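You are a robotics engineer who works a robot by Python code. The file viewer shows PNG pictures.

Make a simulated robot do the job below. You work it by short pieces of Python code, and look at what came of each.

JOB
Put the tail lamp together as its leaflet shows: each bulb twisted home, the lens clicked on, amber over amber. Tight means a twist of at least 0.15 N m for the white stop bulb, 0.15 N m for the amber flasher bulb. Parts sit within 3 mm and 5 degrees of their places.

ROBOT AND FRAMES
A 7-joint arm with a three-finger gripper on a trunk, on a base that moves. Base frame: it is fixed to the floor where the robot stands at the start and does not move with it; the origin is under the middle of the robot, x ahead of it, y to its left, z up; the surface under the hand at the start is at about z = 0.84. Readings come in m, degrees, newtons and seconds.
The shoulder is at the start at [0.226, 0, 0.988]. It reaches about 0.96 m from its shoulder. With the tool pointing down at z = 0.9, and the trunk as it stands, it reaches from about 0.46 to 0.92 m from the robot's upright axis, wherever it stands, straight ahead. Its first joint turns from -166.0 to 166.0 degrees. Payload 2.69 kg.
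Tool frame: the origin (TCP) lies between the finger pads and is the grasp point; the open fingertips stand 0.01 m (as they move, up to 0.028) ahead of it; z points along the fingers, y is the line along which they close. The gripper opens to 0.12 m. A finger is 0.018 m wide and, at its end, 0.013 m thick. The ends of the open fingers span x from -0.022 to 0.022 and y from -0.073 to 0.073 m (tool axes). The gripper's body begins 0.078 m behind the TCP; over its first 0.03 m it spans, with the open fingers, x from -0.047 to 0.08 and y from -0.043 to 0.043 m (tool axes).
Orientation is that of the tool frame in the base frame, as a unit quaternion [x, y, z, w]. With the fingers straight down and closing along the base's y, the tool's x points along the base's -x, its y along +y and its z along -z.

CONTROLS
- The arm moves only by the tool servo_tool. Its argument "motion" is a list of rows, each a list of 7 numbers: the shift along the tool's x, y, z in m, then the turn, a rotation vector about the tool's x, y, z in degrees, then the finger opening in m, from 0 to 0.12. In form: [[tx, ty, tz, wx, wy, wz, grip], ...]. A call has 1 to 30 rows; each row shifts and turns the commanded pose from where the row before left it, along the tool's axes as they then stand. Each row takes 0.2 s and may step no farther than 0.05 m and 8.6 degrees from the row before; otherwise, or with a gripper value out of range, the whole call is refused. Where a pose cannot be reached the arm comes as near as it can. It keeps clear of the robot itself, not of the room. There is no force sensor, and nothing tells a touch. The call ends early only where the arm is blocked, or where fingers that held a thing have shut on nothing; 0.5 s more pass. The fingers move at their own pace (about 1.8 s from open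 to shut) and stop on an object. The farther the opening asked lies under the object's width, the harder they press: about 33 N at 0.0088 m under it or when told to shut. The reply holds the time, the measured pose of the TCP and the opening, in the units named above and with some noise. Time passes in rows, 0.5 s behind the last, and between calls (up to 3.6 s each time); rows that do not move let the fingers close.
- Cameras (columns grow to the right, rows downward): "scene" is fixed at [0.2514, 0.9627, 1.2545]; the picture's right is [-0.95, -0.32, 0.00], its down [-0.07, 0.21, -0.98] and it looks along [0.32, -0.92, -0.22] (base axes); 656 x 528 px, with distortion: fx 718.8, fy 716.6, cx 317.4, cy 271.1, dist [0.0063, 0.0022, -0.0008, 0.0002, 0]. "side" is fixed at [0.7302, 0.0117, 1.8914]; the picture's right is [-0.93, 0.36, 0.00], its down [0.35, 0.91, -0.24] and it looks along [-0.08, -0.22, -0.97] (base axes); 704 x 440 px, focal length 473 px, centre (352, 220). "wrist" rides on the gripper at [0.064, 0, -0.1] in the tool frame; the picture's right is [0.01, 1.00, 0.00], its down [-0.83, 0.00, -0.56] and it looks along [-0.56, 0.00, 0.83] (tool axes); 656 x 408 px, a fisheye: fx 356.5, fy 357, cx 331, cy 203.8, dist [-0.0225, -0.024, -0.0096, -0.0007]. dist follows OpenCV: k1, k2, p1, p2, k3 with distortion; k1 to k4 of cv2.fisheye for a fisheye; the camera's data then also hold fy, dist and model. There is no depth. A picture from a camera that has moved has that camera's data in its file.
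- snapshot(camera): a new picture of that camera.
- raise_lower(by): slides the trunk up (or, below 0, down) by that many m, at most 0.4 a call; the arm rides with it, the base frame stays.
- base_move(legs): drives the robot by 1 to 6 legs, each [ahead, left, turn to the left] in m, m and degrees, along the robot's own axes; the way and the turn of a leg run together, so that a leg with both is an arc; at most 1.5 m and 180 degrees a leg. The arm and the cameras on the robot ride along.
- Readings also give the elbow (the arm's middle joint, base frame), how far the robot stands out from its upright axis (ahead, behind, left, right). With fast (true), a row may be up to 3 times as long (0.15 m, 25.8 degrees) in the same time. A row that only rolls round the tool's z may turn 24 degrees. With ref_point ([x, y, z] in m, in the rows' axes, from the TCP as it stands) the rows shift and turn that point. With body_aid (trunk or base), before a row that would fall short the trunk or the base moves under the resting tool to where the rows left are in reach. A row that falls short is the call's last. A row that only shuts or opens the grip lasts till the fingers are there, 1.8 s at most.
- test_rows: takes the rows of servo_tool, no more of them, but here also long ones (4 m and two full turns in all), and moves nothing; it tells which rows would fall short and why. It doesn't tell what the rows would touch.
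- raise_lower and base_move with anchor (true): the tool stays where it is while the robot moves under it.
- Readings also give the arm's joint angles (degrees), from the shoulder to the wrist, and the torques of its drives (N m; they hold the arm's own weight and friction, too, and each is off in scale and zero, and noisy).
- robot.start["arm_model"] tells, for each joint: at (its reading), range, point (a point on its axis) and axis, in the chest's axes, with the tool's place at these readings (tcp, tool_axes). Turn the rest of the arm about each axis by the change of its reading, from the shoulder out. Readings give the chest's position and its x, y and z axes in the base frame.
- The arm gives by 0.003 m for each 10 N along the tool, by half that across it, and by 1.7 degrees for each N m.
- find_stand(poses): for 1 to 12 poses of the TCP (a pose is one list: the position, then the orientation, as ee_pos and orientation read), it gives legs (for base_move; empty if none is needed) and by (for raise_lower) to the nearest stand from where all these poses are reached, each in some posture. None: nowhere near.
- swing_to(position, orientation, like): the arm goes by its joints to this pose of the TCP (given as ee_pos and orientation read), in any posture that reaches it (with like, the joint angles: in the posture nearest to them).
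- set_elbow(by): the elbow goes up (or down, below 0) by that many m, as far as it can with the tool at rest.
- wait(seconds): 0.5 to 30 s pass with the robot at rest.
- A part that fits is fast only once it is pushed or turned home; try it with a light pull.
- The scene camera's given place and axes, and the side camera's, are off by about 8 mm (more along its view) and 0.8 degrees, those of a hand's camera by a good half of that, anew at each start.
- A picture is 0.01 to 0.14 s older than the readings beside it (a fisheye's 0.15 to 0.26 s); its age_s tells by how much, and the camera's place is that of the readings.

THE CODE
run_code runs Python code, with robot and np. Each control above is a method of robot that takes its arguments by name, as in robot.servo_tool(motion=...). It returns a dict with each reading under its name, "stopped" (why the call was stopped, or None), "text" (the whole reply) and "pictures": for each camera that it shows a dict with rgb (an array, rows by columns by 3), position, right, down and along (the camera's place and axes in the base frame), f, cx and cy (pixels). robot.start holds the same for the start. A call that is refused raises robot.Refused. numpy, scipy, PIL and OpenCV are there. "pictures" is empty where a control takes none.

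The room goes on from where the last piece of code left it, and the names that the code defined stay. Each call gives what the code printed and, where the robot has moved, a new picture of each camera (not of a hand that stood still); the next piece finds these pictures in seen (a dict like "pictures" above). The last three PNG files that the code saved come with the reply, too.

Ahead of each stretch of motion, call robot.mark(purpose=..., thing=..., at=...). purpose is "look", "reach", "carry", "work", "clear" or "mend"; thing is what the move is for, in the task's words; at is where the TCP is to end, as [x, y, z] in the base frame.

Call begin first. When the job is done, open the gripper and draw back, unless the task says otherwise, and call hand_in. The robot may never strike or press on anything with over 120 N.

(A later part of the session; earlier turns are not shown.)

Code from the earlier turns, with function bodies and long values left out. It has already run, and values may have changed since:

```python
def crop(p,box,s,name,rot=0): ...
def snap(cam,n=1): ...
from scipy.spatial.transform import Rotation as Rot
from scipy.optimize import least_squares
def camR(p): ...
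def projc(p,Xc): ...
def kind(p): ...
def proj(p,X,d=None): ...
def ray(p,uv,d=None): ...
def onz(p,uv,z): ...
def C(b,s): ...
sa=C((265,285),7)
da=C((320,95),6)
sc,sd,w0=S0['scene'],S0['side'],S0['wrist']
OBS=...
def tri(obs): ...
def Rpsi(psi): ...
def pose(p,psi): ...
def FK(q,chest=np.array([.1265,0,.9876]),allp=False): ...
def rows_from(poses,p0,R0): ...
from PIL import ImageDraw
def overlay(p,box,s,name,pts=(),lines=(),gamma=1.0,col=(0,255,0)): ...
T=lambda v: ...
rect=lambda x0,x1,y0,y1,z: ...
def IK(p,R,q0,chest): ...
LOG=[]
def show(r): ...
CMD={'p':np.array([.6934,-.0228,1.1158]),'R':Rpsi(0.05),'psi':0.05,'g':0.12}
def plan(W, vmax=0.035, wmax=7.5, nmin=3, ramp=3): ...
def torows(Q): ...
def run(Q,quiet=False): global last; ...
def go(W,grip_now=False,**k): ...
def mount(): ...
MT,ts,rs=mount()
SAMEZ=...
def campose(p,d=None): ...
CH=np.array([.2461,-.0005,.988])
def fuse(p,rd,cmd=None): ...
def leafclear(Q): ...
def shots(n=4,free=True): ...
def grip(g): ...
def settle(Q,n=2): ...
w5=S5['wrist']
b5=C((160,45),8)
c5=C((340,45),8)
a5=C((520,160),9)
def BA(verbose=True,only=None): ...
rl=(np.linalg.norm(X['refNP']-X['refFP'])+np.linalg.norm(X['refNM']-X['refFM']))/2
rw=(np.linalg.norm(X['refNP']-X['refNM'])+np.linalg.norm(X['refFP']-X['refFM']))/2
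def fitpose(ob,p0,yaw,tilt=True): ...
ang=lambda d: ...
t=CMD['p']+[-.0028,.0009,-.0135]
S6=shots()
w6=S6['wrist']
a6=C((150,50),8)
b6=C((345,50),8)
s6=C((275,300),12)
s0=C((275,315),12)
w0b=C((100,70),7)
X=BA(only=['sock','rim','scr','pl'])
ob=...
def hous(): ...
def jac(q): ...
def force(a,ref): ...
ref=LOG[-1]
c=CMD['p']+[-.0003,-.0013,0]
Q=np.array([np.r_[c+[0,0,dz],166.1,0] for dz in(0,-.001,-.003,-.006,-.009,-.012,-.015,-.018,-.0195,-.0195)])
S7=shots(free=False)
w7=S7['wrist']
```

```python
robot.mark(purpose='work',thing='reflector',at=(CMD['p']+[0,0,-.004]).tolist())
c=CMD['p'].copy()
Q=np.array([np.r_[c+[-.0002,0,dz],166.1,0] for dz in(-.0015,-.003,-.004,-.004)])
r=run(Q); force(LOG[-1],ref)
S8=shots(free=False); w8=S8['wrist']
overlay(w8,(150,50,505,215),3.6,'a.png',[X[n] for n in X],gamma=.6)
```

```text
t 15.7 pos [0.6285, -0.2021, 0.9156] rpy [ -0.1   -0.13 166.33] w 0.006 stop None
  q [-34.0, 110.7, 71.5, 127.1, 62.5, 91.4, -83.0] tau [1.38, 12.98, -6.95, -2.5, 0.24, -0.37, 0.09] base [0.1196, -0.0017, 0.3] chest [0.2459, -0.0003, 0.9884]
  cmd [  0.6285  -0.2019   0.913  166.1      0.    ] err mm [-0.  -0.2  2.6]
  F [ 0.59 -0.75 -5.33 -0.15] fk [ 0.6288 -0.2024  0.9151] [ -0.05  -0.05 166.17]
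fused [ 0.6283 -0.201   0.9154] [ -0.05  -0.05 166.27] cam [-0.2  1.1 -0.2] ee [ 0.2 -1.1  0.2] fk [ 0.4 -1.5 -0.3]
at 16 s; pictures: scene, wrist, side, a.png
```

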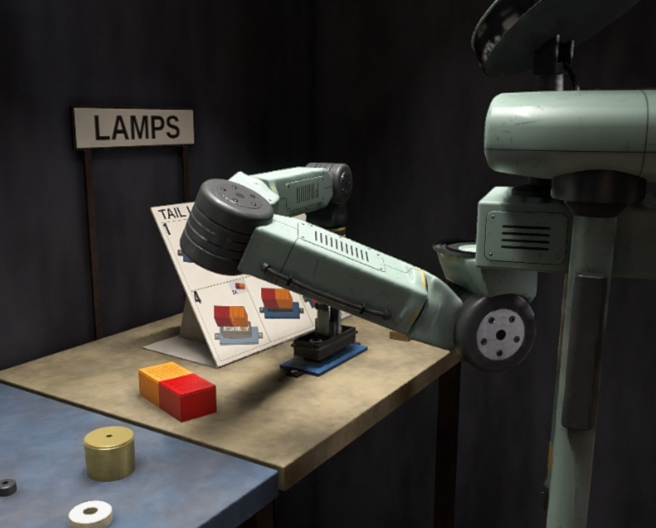

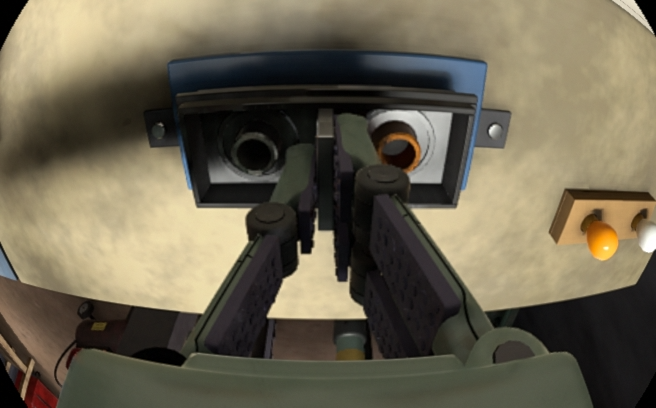

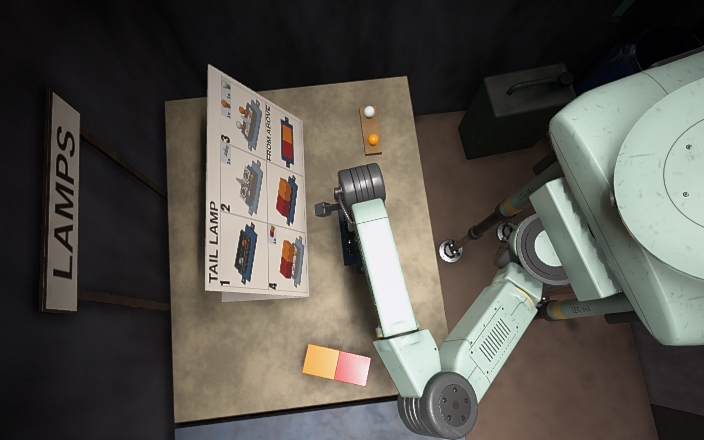

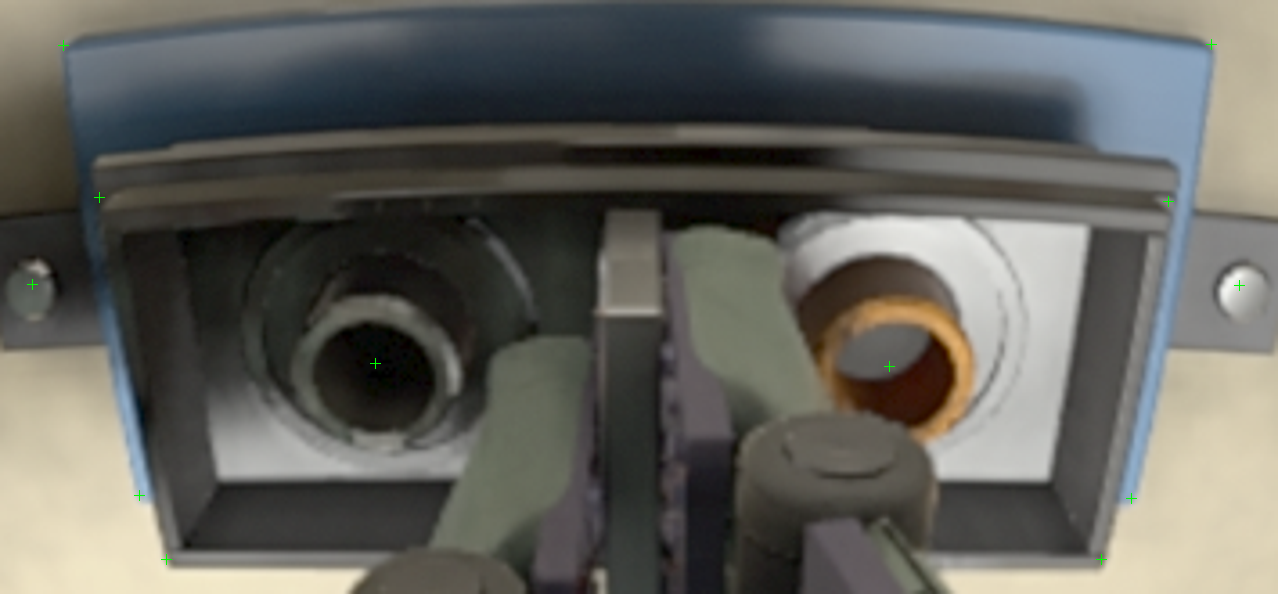

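```python
def circ(c,r,n=36): a=np.linspace(0,2*np.pi,n+1); return np.array(c)+np.stack([r*np.cos(a),r*np.sin(a),0*a],1)
overlay(w8,(140,50,300,215),7.5,'a.png',gamma=.5)
overlay(w8,(360,50,520,215),7.5,'b.png',gamma=.7)
overlay(w8,(540,180,656,270),10,'c.png',gamma=.7)
```

```text
at 16 s; pictures: a.png, b.png, c.png
```

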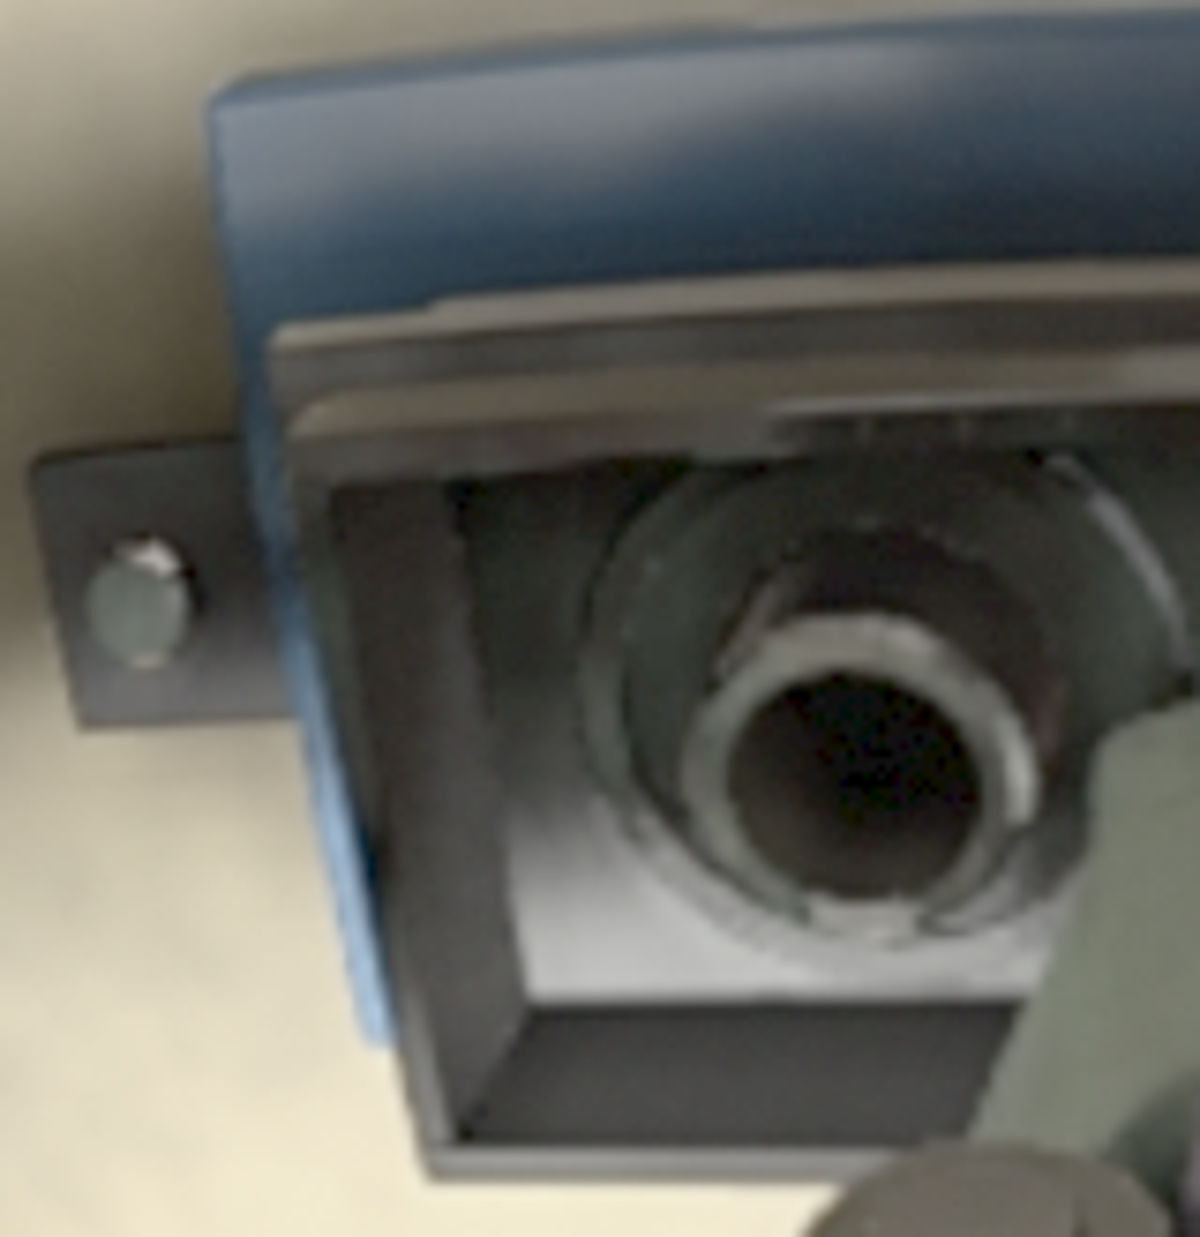

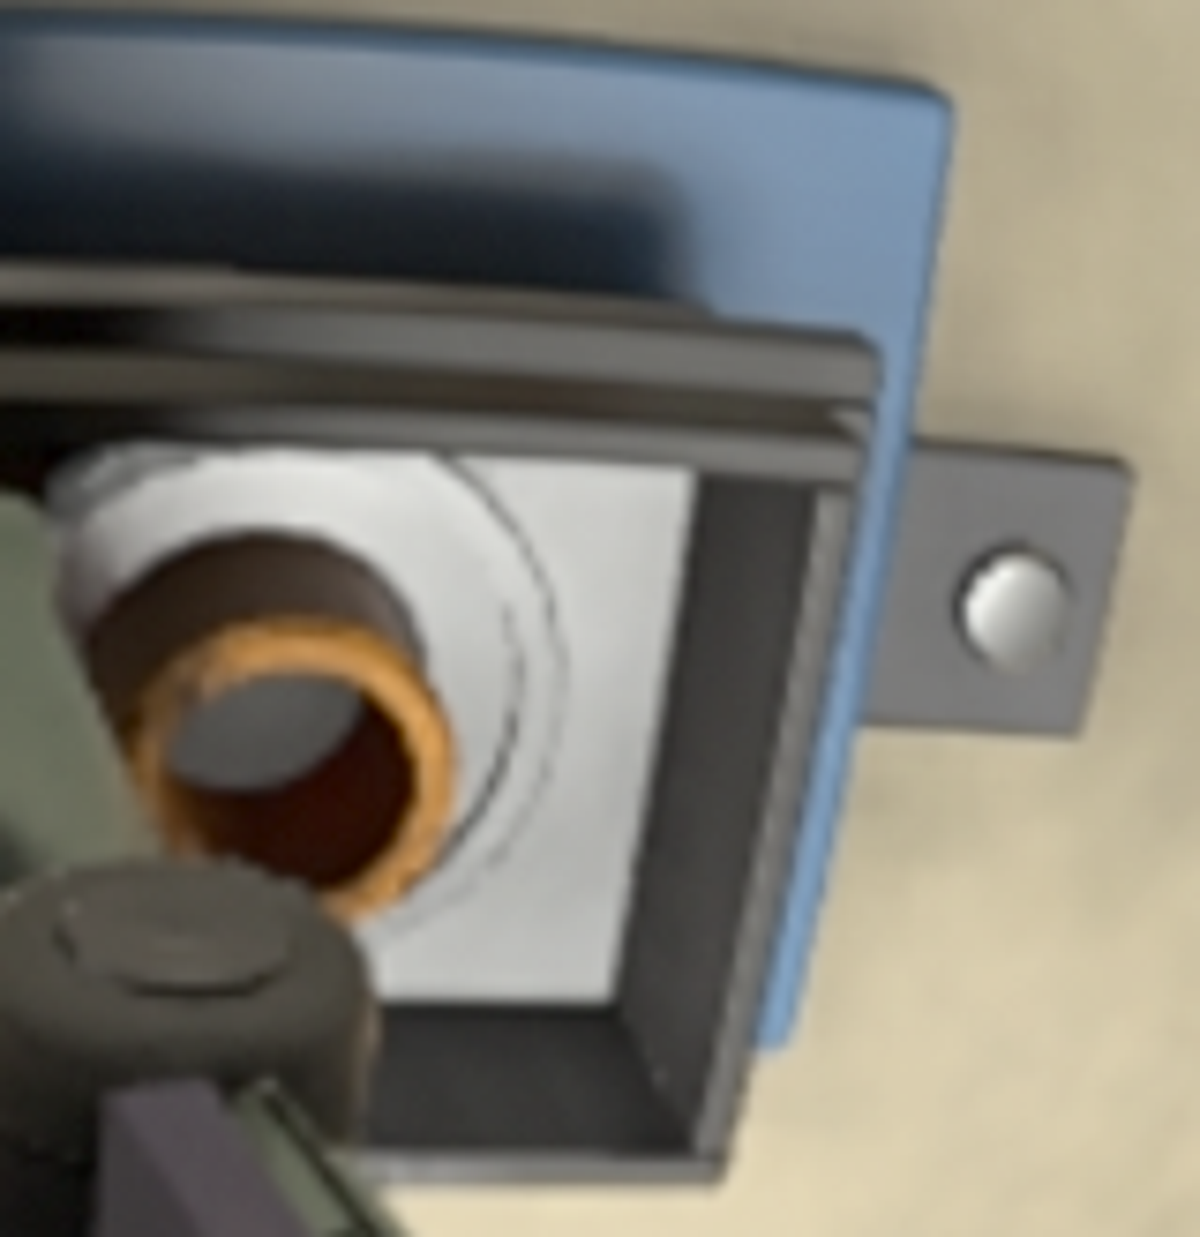

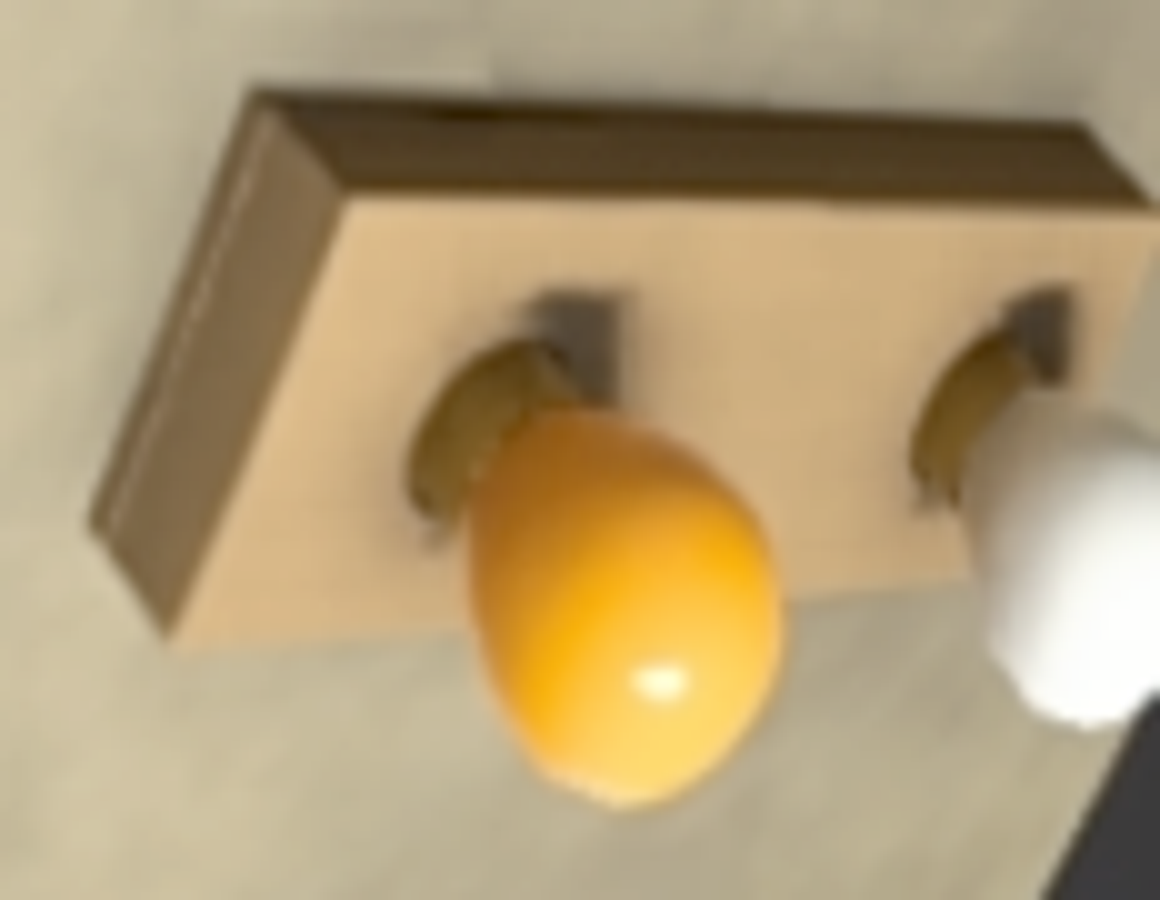

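```python
a8=C((140,50),7.5); b8=C((360,50),7.5); c8=C((540,180),10)
for n,uv in {'plFP':a8(205,106),'plNP':a8(363,1046),'scrP':a8(138,610),'plNM':b8(792,1050),'plFM':b8(956,105),'scrM':b8(1019,612),'sockA':b8(288,783),'sockW':a8(855,785),'rimFP':a8(283,445),'rimNP':a8(424,1183),'rimFM':b8(864,447),'rimNM':b8(725,1188),'blkFP':c8(346,195),'blkNP':c8(168,648)}.items(): OBS[n].append((w8,uv))
OBS['flFP']=[(w8,a8(268,353)),(w6,a6(358,264)),(w5,b5(322,308)),(sc,s0(192,355),.6)]
OBS['flFM']=[(w8,b8(884,355)),(w6,b6(944,283)),(w5,c5(896,310))]
SAMEZ.append(['flFP','flFM'])
X=BA(only=['sock','rim','fl','bulb','blk']); hous()
for uv in [a8(727,785),a8(984,785),a8(855,671),a8(857,901)]: print('W r',np.linalg.norm(onz(w8,uv,X['sockW'][2])-X['sockW']))
for z in(.860,.862,.864,.866): print(z,[round(np.linalg.norm((onz(p,uv,z)-X['sockA'])[:2])*1000,1) for p,uv in [(w8,b8(245,791)),(w8,b8(320,765)),(w8,b8(360,715)),(w8,b8(185,775)),(w6,b6(335,708)),(w6,b6(425,672)),(w6,b6(458,610))]])
def sphere(obs,c0,r0=.0125):
    def f(x):
        out=[]
        for p,uv in obs:
            t,v=ray(p,uv); d=x[:3]-t; out.append((np.linalg.norm(np.cross(d,v))-x[3])/np.linalg.norm(d)*p['f'])
        return np.array(out)
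    s=least_squares(f,np.r_[c0,r0],x_scale='jac'); print(s.x,s.fun.round(1)); return s.x
bA=sphere([(w8,c8(783,620)),(w8,c8(745,735)),(w8,c8(625,810)),(w8,c8(540,775)),(w8,c8(495,705)),(w8,c8(765,535)),(w5,a5(677,520)),(w5,a5(640,622)),(w5,a5(550,675)),(w5,a5(460,632)),(sc,sa(933,228)),(sc,sa(1025,228)),(sc,sa(979,181)),(sd,da(287,265)),(sd,da(353,265)),(sd,da(320,232)),(sd,da(320,299))],X['bulbA'])
overlay(sc,(390,297,435,345),20,'a.png',[np.r_[bA[:2],z] for z in(.852,.858,.864,.87,.877,.89)],gamma=.7)
```

```text
cost 79.2196599633599 286 zt 0.027923266269025186
scene [ 2.  -1.8 13.2] [ 0.79  0.16 -0.15] sd [2.8 2.6 2.2] [0.11 0.13 0.11]
side [ 1.5  2.6 -3.6] [-0.17  0.28 -0.41] sd [4.4 4.2 2. ] [0.22 0.24 0.13]
wrist [ 1.   0.3 -7.5] [0.36 0.41 0.03] sd [0.4 0.6 1.1] [0.12 0.1  0.11]
 dn [ 0.2  0.4 -0.2] [-0.03  0.01  0.03]
 dn [-0.4 -0.2 -1.4] [-0.07 -0.    0.08]
 dn [ 0.4  0.1 -0.1] [ 0.02 -0.   -0.06]
 dn [-0.3 -0.9  0.3] [0.01 0.03 0.02]
 dn [-0.1  0.2  0.2] [ 0.01 -0.    0.02]
 dn [ 1.6 -0.7 -0.6] [ 0.22 -0.03  0.01]
 dn [ 0.1 -0.1 -0.1] [ 0.01  0.   -0.02]
 dn [-0.2  1.7 -2.3] [ 0.06 -0.06  0.18]
tool res [[0.4, -0.2], [0.6, 1.9], [-0.4, -0.9], [-1.1, 0.1], [-0.5, -0.8], [-0.9, 1.2]]
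sockW [ 0.6376 -0.1703  0.88  ] [0.4 0.4 1.3] [0.2, 0.1, 0.1, 0.0, 1.9, 0.2]
sockA [ 0.6227 -0.2322  0.8798] [0.4 0.4 1.3] [0.3, 0.2, 0.3, 0.3, 1.2, 0.1, 0.2]
bulbA [ 0.5262 -0.3757  0.8782] [0.8 1.1 1.5] [0.3, 0.4, 0.3, 0.4]
bulbW [ 0.5096 -0.4429  0.8782] [0.9 1.2 1.5] [0.0, 0.1, 0.0, 0.3]
blkFP [ 0.551  -0.357   0.8528] [0.7 0.8 1.4] [0.2, 0.1, 0.6, 0.1, 0.4]
blkNP [ 0.5124 -0.3479  0.8529] [0.7 0.8 1.4] [0.1, 0.2, 0.5, 0.4, 0.3]
blkNM [ 0.4846 -0.4635  0.8529] [0.9 1.3 1.4] [0.2, 0.3, 0.4]
blkFM [ 0.5227 -0.4733  0.8529] [1.  1.3 1.4] [0.1, 0.8]
rimFM [ 0.6396 -0.2678  0.8853] [0.5 0.5 1.3] [1.1, 0.9, 0.3, 0.2]
rimNM [ 0.5912 -0.2564  0.8855] [0.6 0.5 1.3] [0.1, 0.4, 0.2]
rimFP [ 0.6692 -0.1466  0.8855] [0.4 0.5 1.3] [1.5, 0.4, 3.4, 0.4]
rimNP [ 0.6207 -0.1346  0.8855] [0.5 0.5 1.4] [0.4, 0.7, 0.1]
flFP [ 0.6731 -0.1434  0.8773] [0.4 0.6 1.6] [0.3, 0.3, 0.4, 0.3]
flFM [ 0.6417 -0.2725  0.8772] [0.5 0.6 1.6] [0.3, 0.1, 0.2]
sock [ 0.6301 -0.2013  0.8799] 76.40945379355907 0.0637406572254852
scr [ 0.6299 -0.2012  0.8432] 76.38992663996167
pl [ 0.6297 -0.2012  0.8442] 76.41666695464241 0.1689487948184226 0.16898693386963312 0.07780501776942485 0.07821919667281844
rim [ 0.6302 -0.2013  0.8854] 76.33184183922707 0.12479607563561251 0.12529586613929625 0.04995586261775535 0.049781144352976855
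W r 0.007934191580434433
W r 0.0077099839011715195
W r 0.007256939717635338
W r 0.007889706589123371
0.86 [np.float64(10.2), np.float64(10.3), np.float64(9.8), np.float64(9.3), np.float64(10.1), np.float64(10.1), np.float64(9.4)]
0.862 [np.float64(9.2), np.float64(9.3), np.float64(9.0), np.float64(8.5), np.float64(9.3), np.float64(9.2), np.float64(8.8)]
0.864 [np.float64(8.2), np.float64(8.3), np.float64(8.3), np.float64(7.8), np.float64(8.4), np.float64(8.4), np.float64(8.2)]
0.866 [np.float64(7.2), np.float64(7.3), np.float64(7.6), np.float64(7.2), np.float64(7.6), np.float64(7.6), np.float64(7.8)]
[ 0.5259 -0.3758  0.8775  0.0127] [ 0.  -0.4  0.1  0.   0.1 -0.   0.3 -0.1  0.3 -0.3 -0.  -0.   0.3 -0.2  0.2 -0.1  0.1]
at 16 s; pictures: a.png
```

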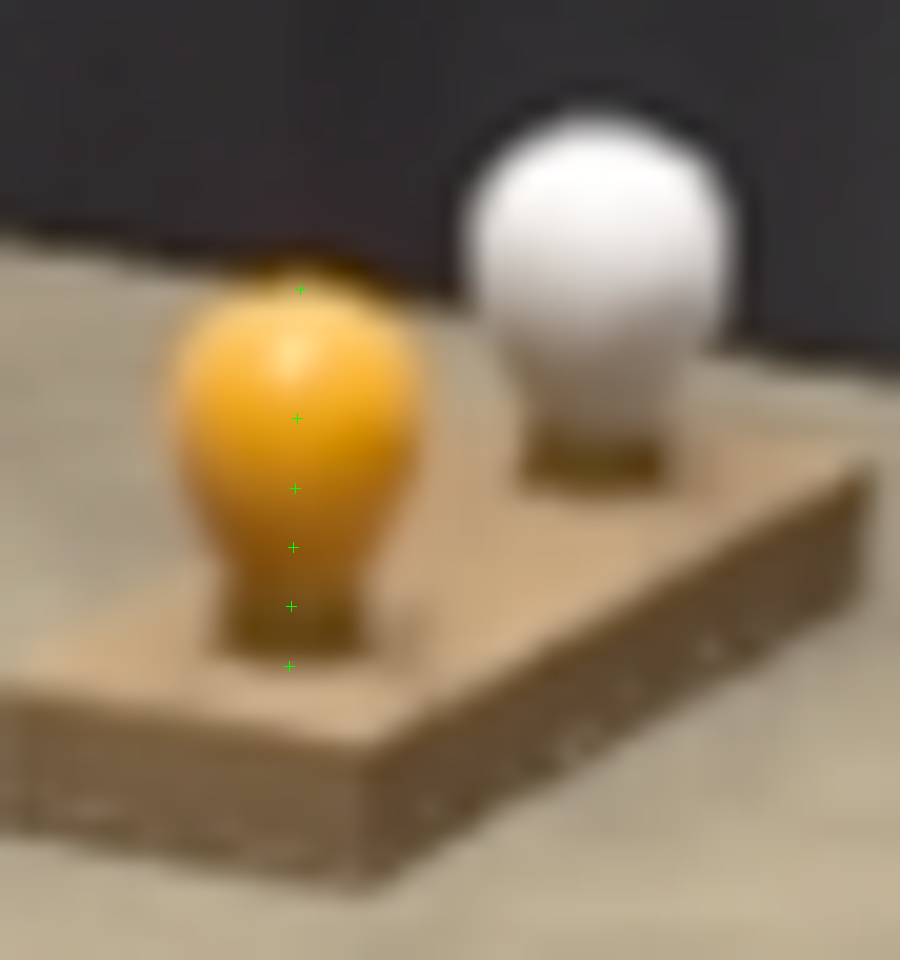

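```python
c=CMD['p'].copy()
robot.mark(purpose='clear',thing='reflector',at=[c[0],c[1],0.945])
Q=np.array([np.r_[c[:2],.9155,166.1,.045]]*3+[np.r_[c[:2],.919,166.1,.045],np.r_[c[:2],.93,166.1,.045],np.r_[c[:2],.945,166.1,.045]])
r=run(Q)
gA=np.array([.526,-.3758,.8977])
robot.mark(purpose='reach',thing='amber flasher bulb',at=gA.tolist())
Q=settle(plan([([.585,-.28,.953],180,.045),(np.r_[gA[:2],.926],196.3,.045)],ramp=2.5))
r=run(Q)
S9=shots(); w9=S9['wrist']
overlay(w9,(230,50,520,220),4.4,'a.png',[X[n] for n in X],gamma=.7)
overlay(S9['scene'],(275,290,445,382),7,'b.png',gamma=.6)
```

```text
t 17.3 pos [0.6286, -0.2021, 0.9466] rpy [ -0.1   -0.13 166.33] w 0.0445 stop None
  q [-34.3, 112.6, 67.8, 124.4, 59.0, 94.0, -82.0] tau [1.37, 13.07, -8.28, -3.3, 0.08, -0.26, 0.02] base [0.1196, -0.0017, 0.3] chest [0.2461, -0.0004, 0.9883]
  cmd [  0.6285  -0.2019   0.945  166.1      0.045 ] err mm [ 0.1 -0.2  1.6]
t 19.4 pos [0.525, -0.3748, 0.9279] rpy [   0.23   -0.03 -163.68] w 0.0445 stop None
  q [2.6, 111.0, 75.7, 114.3, 65.1, 93.5, -136.7] tau [1.3, 14.43, -9.45, -2.79, 0.23, -0.4, -0.01] base [0.1196, -0.0017, 0.3] chest [0.246, -0.0003, 0.9881]
  cmd [  0.526   -0.3758   0.926  196.3      0.045 ] err mm [-1.   1.   1.9]
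fused [ 0.525  -0.3749  0.9269] [   0.17   -0.02 -163.63] cam [-2.   1.6  0.7] ee [0.  0.1 1. ] fk [-1.3 -0.6  0.4]
at 19 s; pictures: scene, wrist, side, a.png, b.png
```

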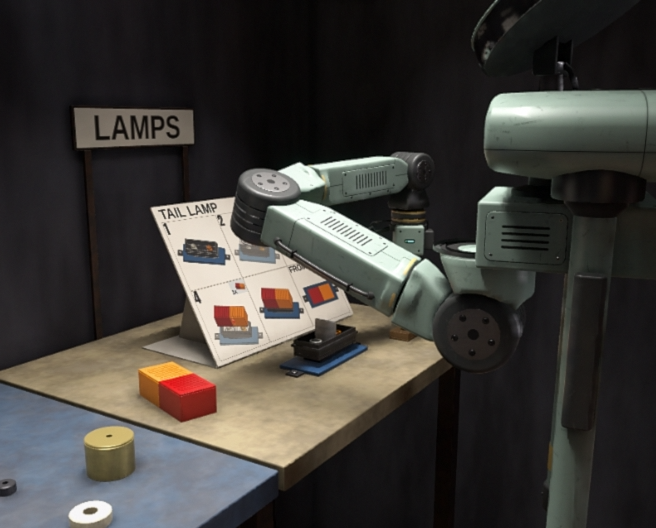

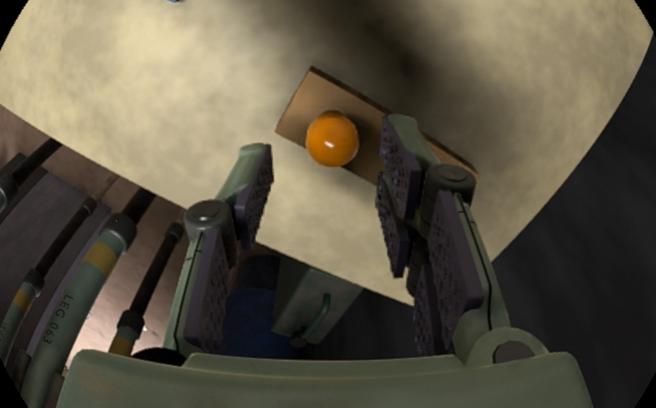

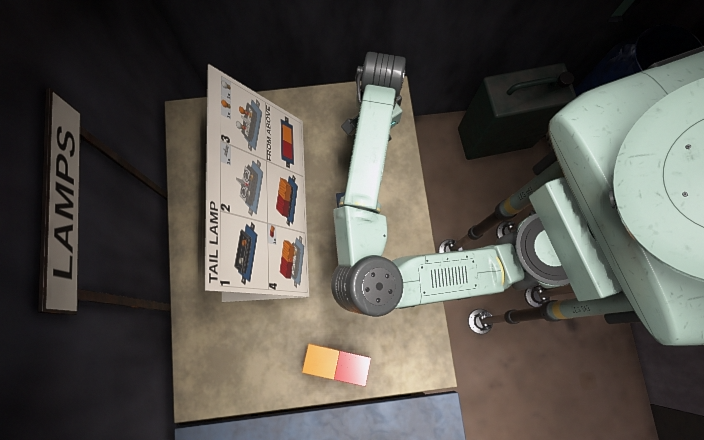

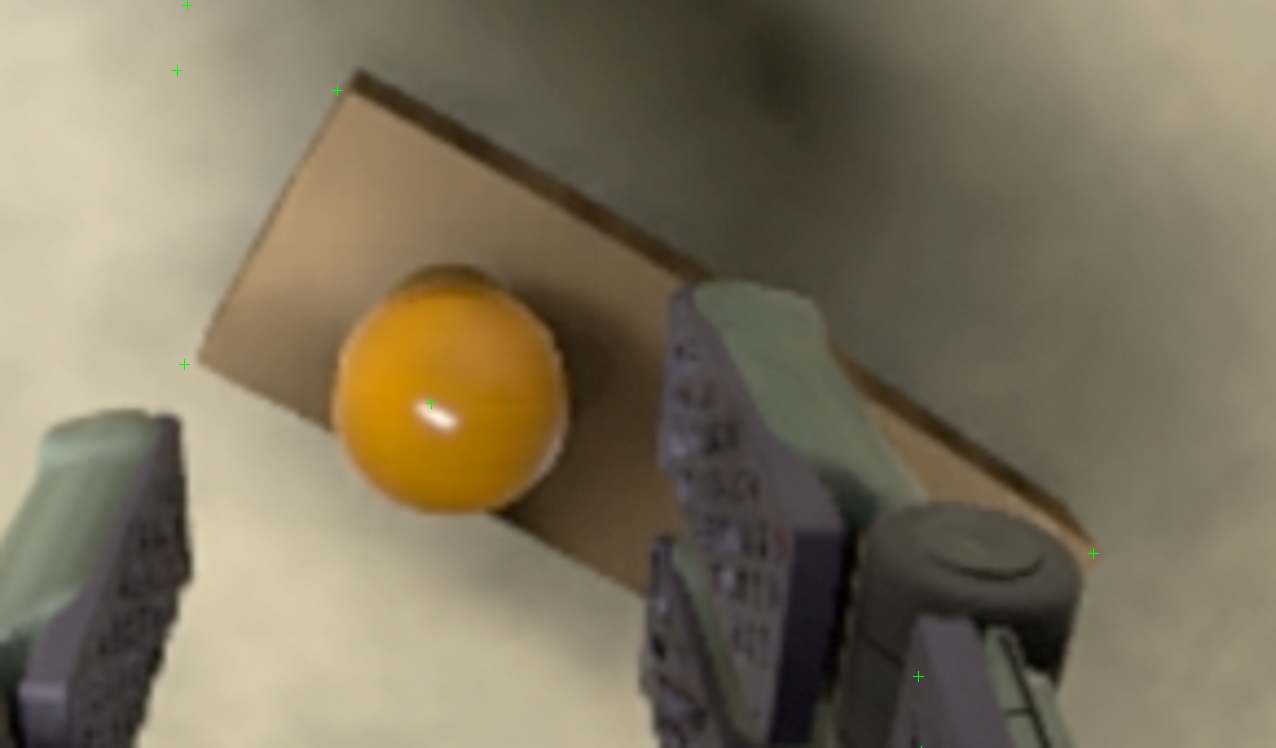

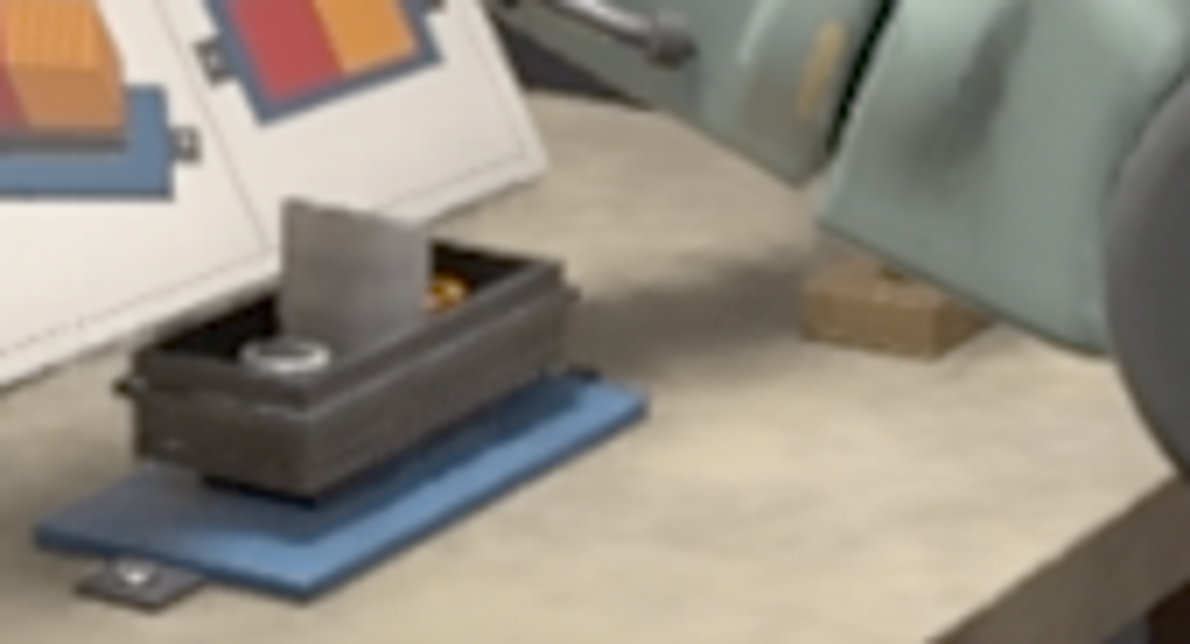

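```python
from scipy.ndimage import map_coordinates, gaussian_filter1d
def edges(p,uv,nrm,rng=3.,minG=4):
    im=p['rgb'].astype(float); s=np.arange(-rng-1.5,rng+1.51,.1); out=[]
    for u,n in zip(uv,nrm):
        pts=u[None]+s[:,None]*n[None]
        pr=np.stack([map_coordinates(im[...,k],[pts[:,1],pts[:,0]],order=1,mode='nearest') for k in range(3)],1)
        g=np.linalg.norm(gaussian_filter1d(pr,6,axis=0,order=1),axis=1)*10; g[np.abs(s)>rng]=0; i=g.argmax()
        if g[i]>minG and abs(s[i])<rng-.15: out.append(pts[i])
    return out
def circ_edges(p,c,r,a0=0,a1=360,step=10,rng=3.):
    a=np.radians(np.arange(a0,a1,step)); n=np.stack([np.cos(a),np.sin(a)],1); return edges(p,np.array(c)+r*n,n,rng)
def cone(p,pts):
    V=np.array([ray(p,u)[1] for u in pts]); t=ray(p,pts[0])[0]; keep=np.ones(len(V),bool)
    for i in range(4):
        a=np.linalg.lstsq(V[keep],np.ones(keep.sum()),rcond=None)[0]; al=np.arccos(1/np.linalg.norm(a)); a/=np.linalg.norm(a)
        e=(np.arccos(V@a)-al)*p['f']; keep=np.abs(e)<max(2.2*e[keep].std(),.2)
    return t,a,al,e[keep].std(),keep.sum()
def intool(p):
    m=dict(MT); m['rgb']=p['rgb']; return m
a9=C((230,50),4.4)
for n,uv in {'blkFP':a9(347,91),'blkNP':a9(197,361),'blkFM':a9(1101,553)}.items(): OBS[n].append((w9,uv,.6))
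fuse(w9,LOG[-1]); w9['stale']=1.3
E=circ_edges(w9,a9(451,397),26.7,-20,205,8)
t,a,al,sd_,n=cone(w9,E); OBS['bulbA'].append((w9,proj(w9,t+a)[0]))
X=BA(only=['sock','bulb','blk'])
t,a,al,sd_,n=cone(w9,E); print(sd_,n)
tt,at,al,_,_=cone(intool(w9),E)
for z in(.877,.878,.879):
    d=(z-t[2])/a[2]; print(z,t+a*d,'r',d*np.sin(al),'tool',tt+at*d)
```

```text
fused [ 0.524  -0.3741  0.9278] [   0.17   -0.02 -163.63] cam [-1.   0.7 -0.1] ee [ 1.  -0.7  0.1] fk [-0.3 -1.4 -0.5]
cost 80.75970535220523 294 zt 0.027928723300739592
scene [ 1.6 -2.1 12.8] [ 0.78  0.18 -0.13] sd [2.6 2.6 2.1] [0.11 0.12 0.11]
side [ 1.1  3.1 -4.3] [-0.13  0.31 -0.41] sd [4.4 4.2 1.9] [0.22 0.24 0.12]
wrist [ 1.1  0.3 -7.7] [0.37 0.39 0.05] sd [0.4 0.6 1.1] [0.12 0.1  0.09]
 dn [ 0.2  0.4 -0.2] [-0.03  0.01  0.03]
 dn [-0.4 -0.1 -1.4] [-0.07 -0.    0.07]
 dn [ 0.4  0.1 -0.1] [ 0.02  0.01 -0.06]
 dn [-0.2 -0.8  0.4] [0.01 0.03 0.02]
 dn [-0.   0.2  0.2] [0.   0.   0.02]
 dn [-0.1 -0.3 -0.1] [ 0.03 -0.01  0.  ]
 dn [ 1.5 -0.7 -0.6] [ 0.21 -0.03  0.01]
 dn [ 0.1 -0.1 -0.1] [ 0.01 -0.   -0.02]
 dn [-0.3  1.7 -2.3] [ 0.06 -0.06  0.18]
tool res [[0.3, -0.1], [0.5, 2.0], [-0.6, -0.9], [-1.2, 0.2], [-0.6, -0.8], [-1.0, 1.2]]
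sockW [ 0.6376 -0.1704  0.88  ] [0.4 0.4 1.3] [0.2, 0.1, 0.1, 0.0, 1.9, 0.2]
sockA [ 0.6226 -0.2324  0.8798] [0.4 0.4 1.3] [0.3, 0.2, 0.3, 0.3, 1.2, 0.1, 0.2]
bulbA [ 0.5261 -0.3767  0.8777] [0.6 0.6 1.4] [0.2, 0.3, 0.5, 1.2, 0.1]
bulbW [ 0.5094 -0.4436  0.8778] [0.8 1.1 1.4] [0.1, 0.1, 0.1, 0.5]
blkFP [ 0.5507 -0.3572  0.8527] [0.5 0.6 1.3] [0.2, 0.2, 0.6, 0.1, 0.4, 0.5]
blkNP [ 0.5122 -0.3481  0.8529] [0.6 0.6 1.3] [0.1, 0.2, 0.5, 0.4, 0.3, 0.3]
blkNM [ 0.4843 -0.4639  0.8528] [0.9 1.2 1.4] [0.2, 0.3, 0.3]
blkFM [ 0.5222 -0.4739  0.8528] [0.8 1.  1.4] [0.1, 0.7, 0.1]
0.3910979156919715 28
0.877 [ 0.5259 -0.3768  0.877 ] r 0.012705058008374022 tool [0.0006 0.0032 0.0507]
0.878 [ 0.5263 -0.3767  0.878 ] r 0.012624095802071448 tool [0.0011 0.0031 0.0497]
0.879 [ 0.5267 -0.3766  0.879 ] r 0.01254313359576887 tool [0.0015 0.0031 0.0487]
at 19 s; pictures: none, as the robot has not moved
```

```python
t=CMD['p']+CMD['R'].apply([.0009,.0028,.030])
Q=settle(plan([(t,196.3,.036)],vmax=.012,ramp=1.8)); Q[:,4]=.036
r=run(Q)
S10=shots(free=False); w10=S10['wrist']
def globe(p,guess=(0,0,.02),a0=-20,a1=205,name=None,rng=4):
    m=intool(p); c=proj(m,guess)[0]; rad=np.linalg.norm(proj(m,np.array(guess)+[0,.0127,0])[0]-c)
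    E=circ_edges(m,c,rad,a0,a1,6,rng); t,a,al,s,n=cone(m,E)
    c=proj(m,t+a)[0]; E=circ_edges(m,c,al*m['f'],a0,a1,6,2); t,a,al,s,n=cone(m,E)
    d=.01265/np.sin(al); print('globe by size',t+a*d,'at z',t+a*(guess[2]-t[2])/a[2],'sd',round(s,2),n,'px',proj(m,t+a)[0].round(2),round(al*m['f'],2))
    if name:
        box=(250,95,410,235); s_=8; im=overlay(m,box,s_,name,gamma=.7); dr=ImageDraw.Draw(im)
        for u in E: x,y=(u+.5-box[:2])*s_; dr.ellipse([x-1.5,y-1.5,x+1.5,y+1.5],fill=(0,255,0))
        im.save(name)
    return t,a,al
g10=globe(w10,name='a.png')
```

```text
t 20.7 pos [0.5279, -0.3789, 0.8954] rpy [   0.23   -0.03 -163.68] w 0.0359 stop None
  q [3.0, 109.2, 79.3, 115.5, 68.2, 90.8, -136.8] tau [0.61, 15.36, -9.86, -1.99, 0.08, -0.26, -0.06] base [0.1196, -0.0017, 0.3] chest [0.2461, -0.0004, 0.9881]
  cmd [  0.5276  -0.3782   0.896  196.3      0.036 ] err mm [ 0.3 -0.7 -0.6]
fused [ 0.5276 -0.3785  0.8951] [   0.21   -0.01 -163.64] cam [-0.3  0.4 -0.3] ee [ 0.3 -0.4  0.3] fk [-0.5 -1.4  1.3]
globe by size [-0.0136 -0.001   0.0386] at z [-0.0032 -0.0007  0.02  ] sd 0.82 25 px [323.21 178.74] 27.15
at 21 s; pictures: scene, wrist, side, a.png
```

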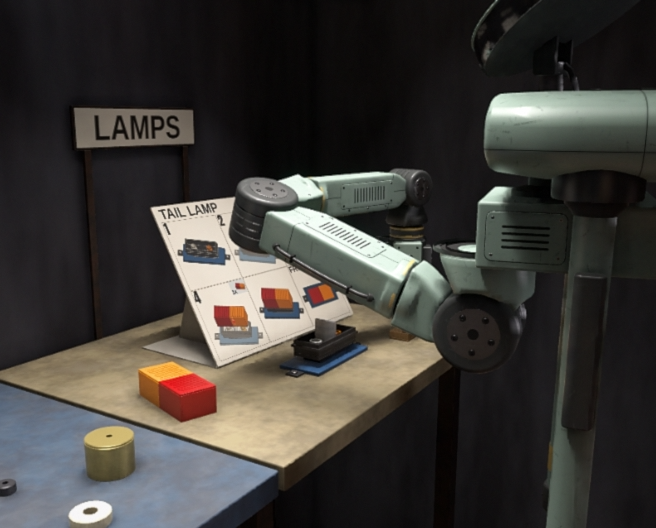

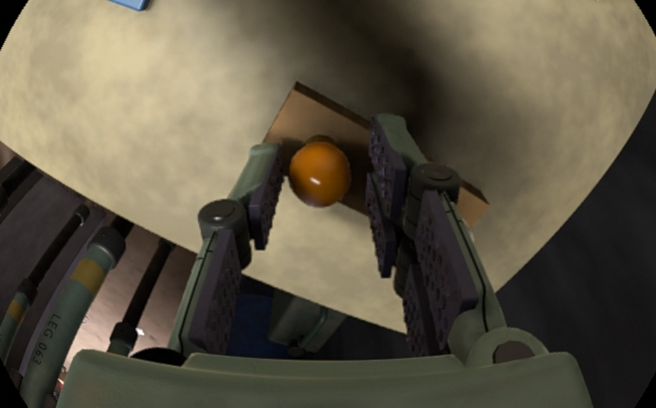

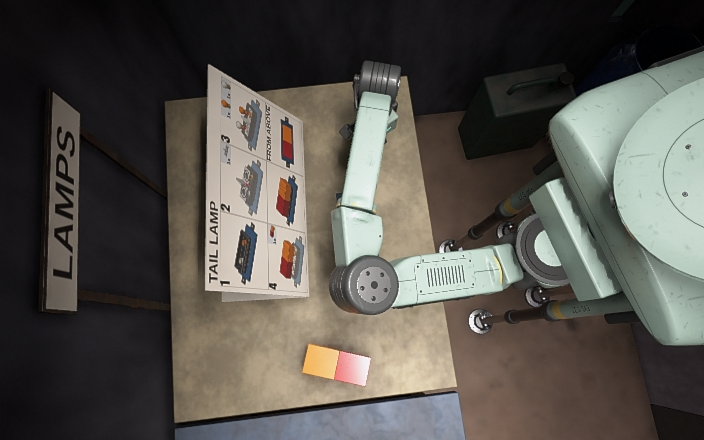

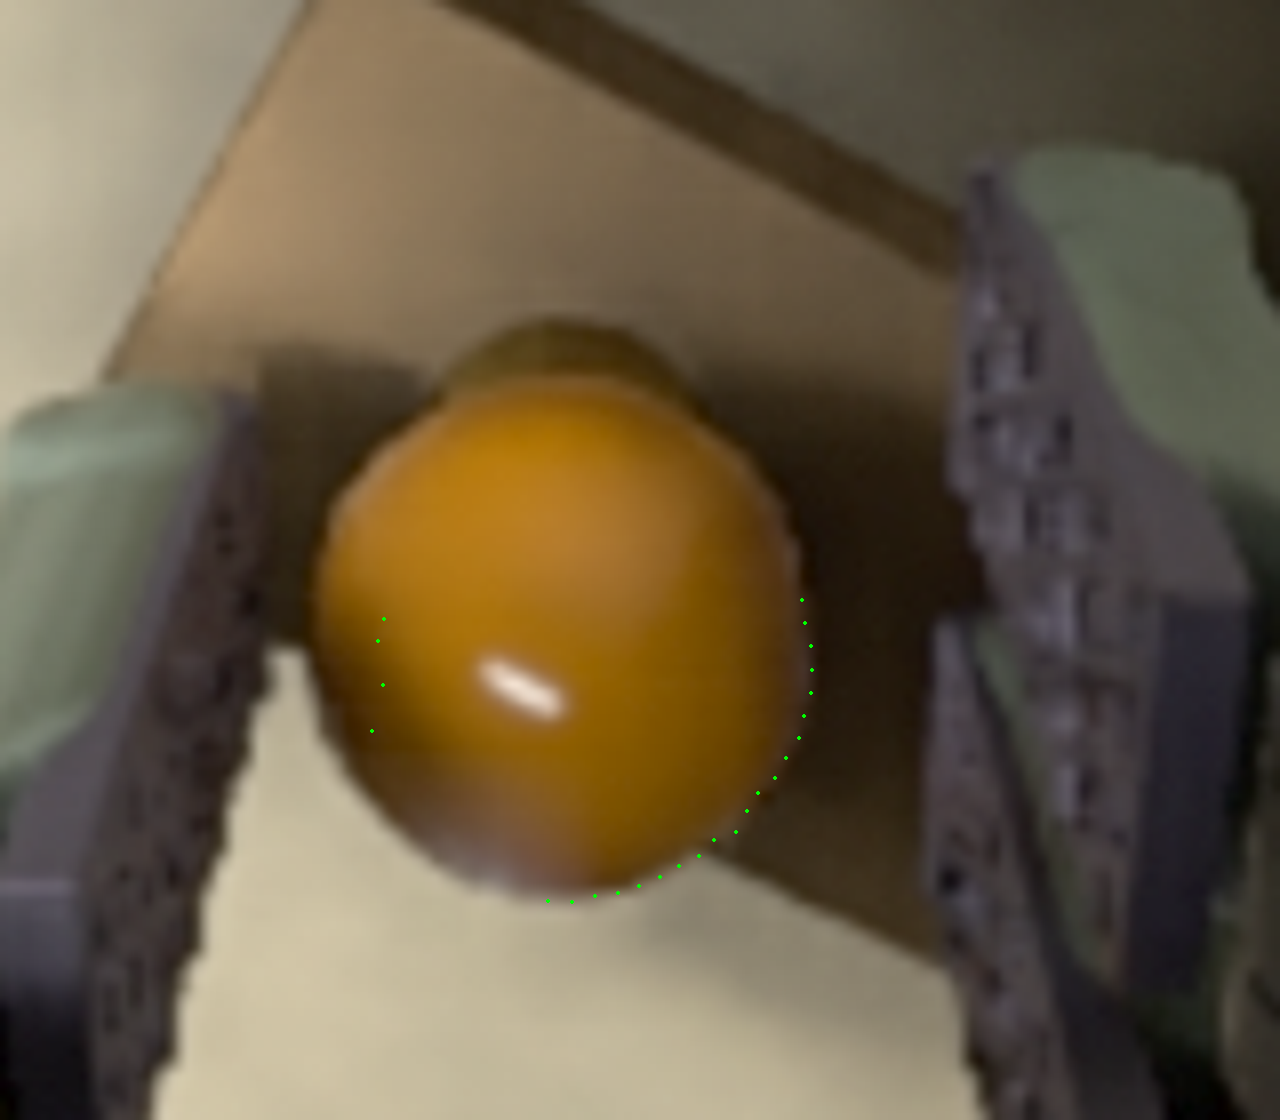

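```python
g10=globe(w10,guess=(-.001,-.0022,.0178),name='a.png')
f10=C((250,95),8)
m=intool(w10)
for uv,lab in[((260,400),'s+'),((272,650),'s-'),((962,170),'d22'),((946,480),'d4'),((934,622),'d-4'),((921,885),'d-22')]: print(lab,onz(m,f10(*uv),.0279))
```

```text
globe by size [-0.0016 -0.0022  0.0199] at z [-0.0005 -0.0022  0.0178] sd 0.41 37 px [319.5 175.5] 31.32
s+ [ 0.0086 -0.0178  0.0279]
s- [-0.0061 -0.018   0.0279]
d22 [0.0213 0.0177 0.0279]
d4 [0.0041 0.0178 0.0279]
d-4 [-0.0043  0.0176  0.0279]
d-22 [-0.0212  0.0179  0.0279]
at 21 s; pictures: a.png
```

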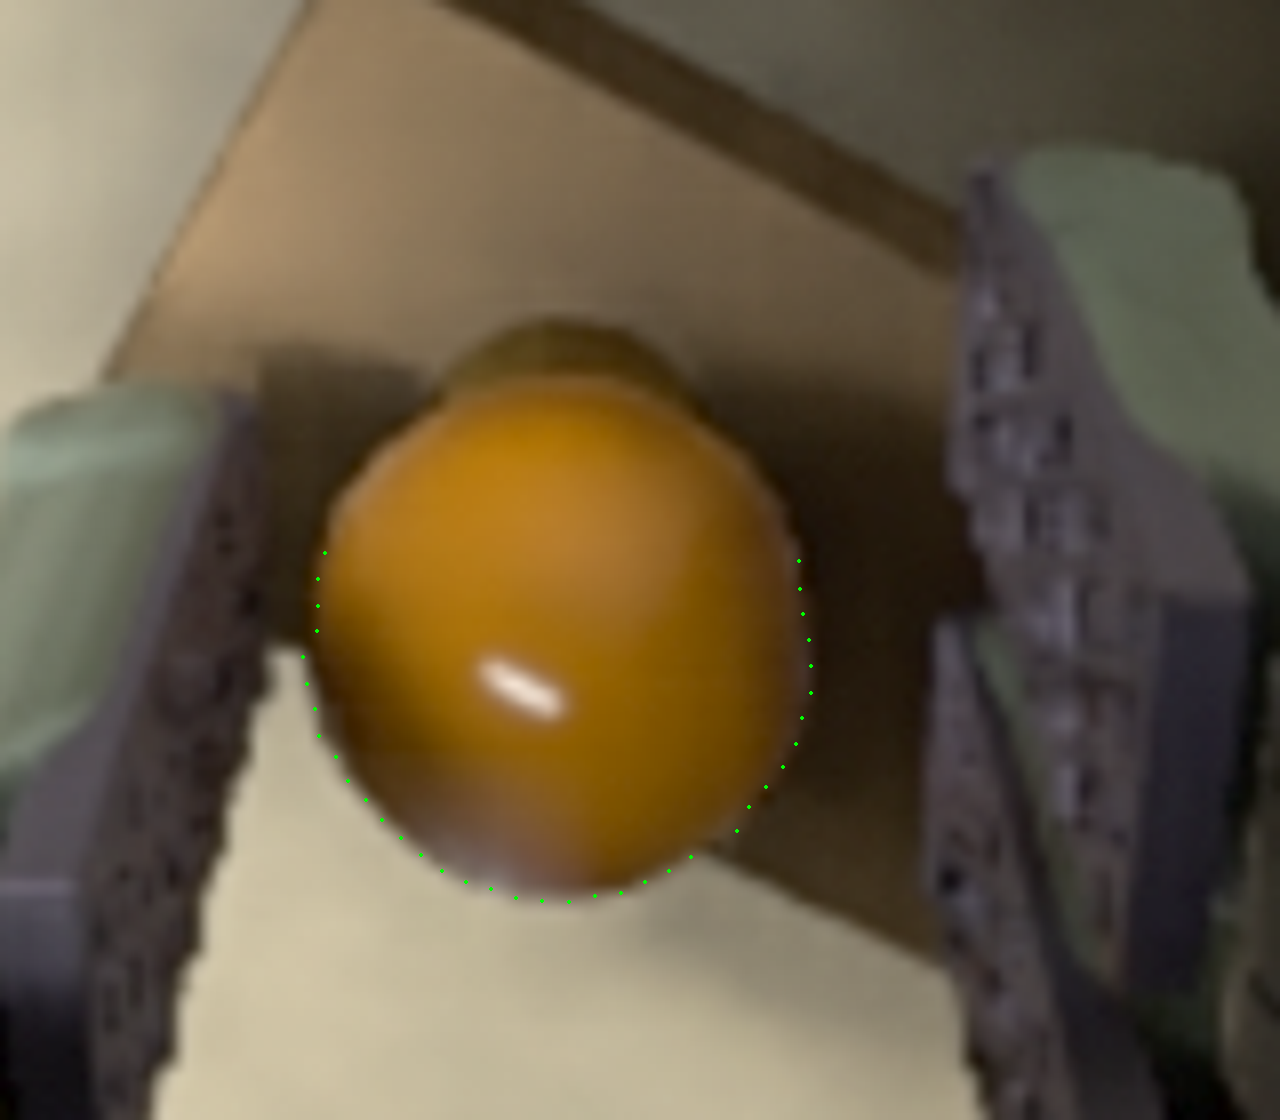

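```python
t=CMD['p']+CMD['R'].apply([-.0004,-.0023,-.0008])
Q=np.array([np.r_[t,196.3,.030]]*3)
r=run(Q)
S11=shots(free=False); w11=S11['wrist']
g11=globe(w11,guess=(0,0,.0186),name='a.png',a0=0,a1=180)
```

```text
t 21.4 pos [0.5274, -0.3771, 0.8982] rpy [   0.23   -0.03 -163.68] w 0.0299 stop None
  q [2.7, 109.3, 79.0, 115.9, 68.0, 90.9, -137.0] tau [1.53, 15.13, -9.42, -2.38, 0.08, -0.19, 0.02] base [0.1196, -0.0017, 0.3] chest [0.2461, -0.0005, 0.9881]
  cmd [  0.5266  -0.3761   0.8968 196.3      0.03  ] err mm [ 0.8 -1.   1.4]
fused [ 0.5272 -0.3759  0.8978] [   0.19   -0.02 -163.67] cam [-0.2  1.2 -0.4] ee [ 0.2 -1.2  0.4] fk [-1.  -1.6 -0.2]
globe by size [-0.0006  0.0004  0.0193] at z [-0.0002  0.0004  0.0186] sd 0.28 27 px [326.03 174.08] 31.56
at 21 s; pictures: scene, wrist, side, a.png
```

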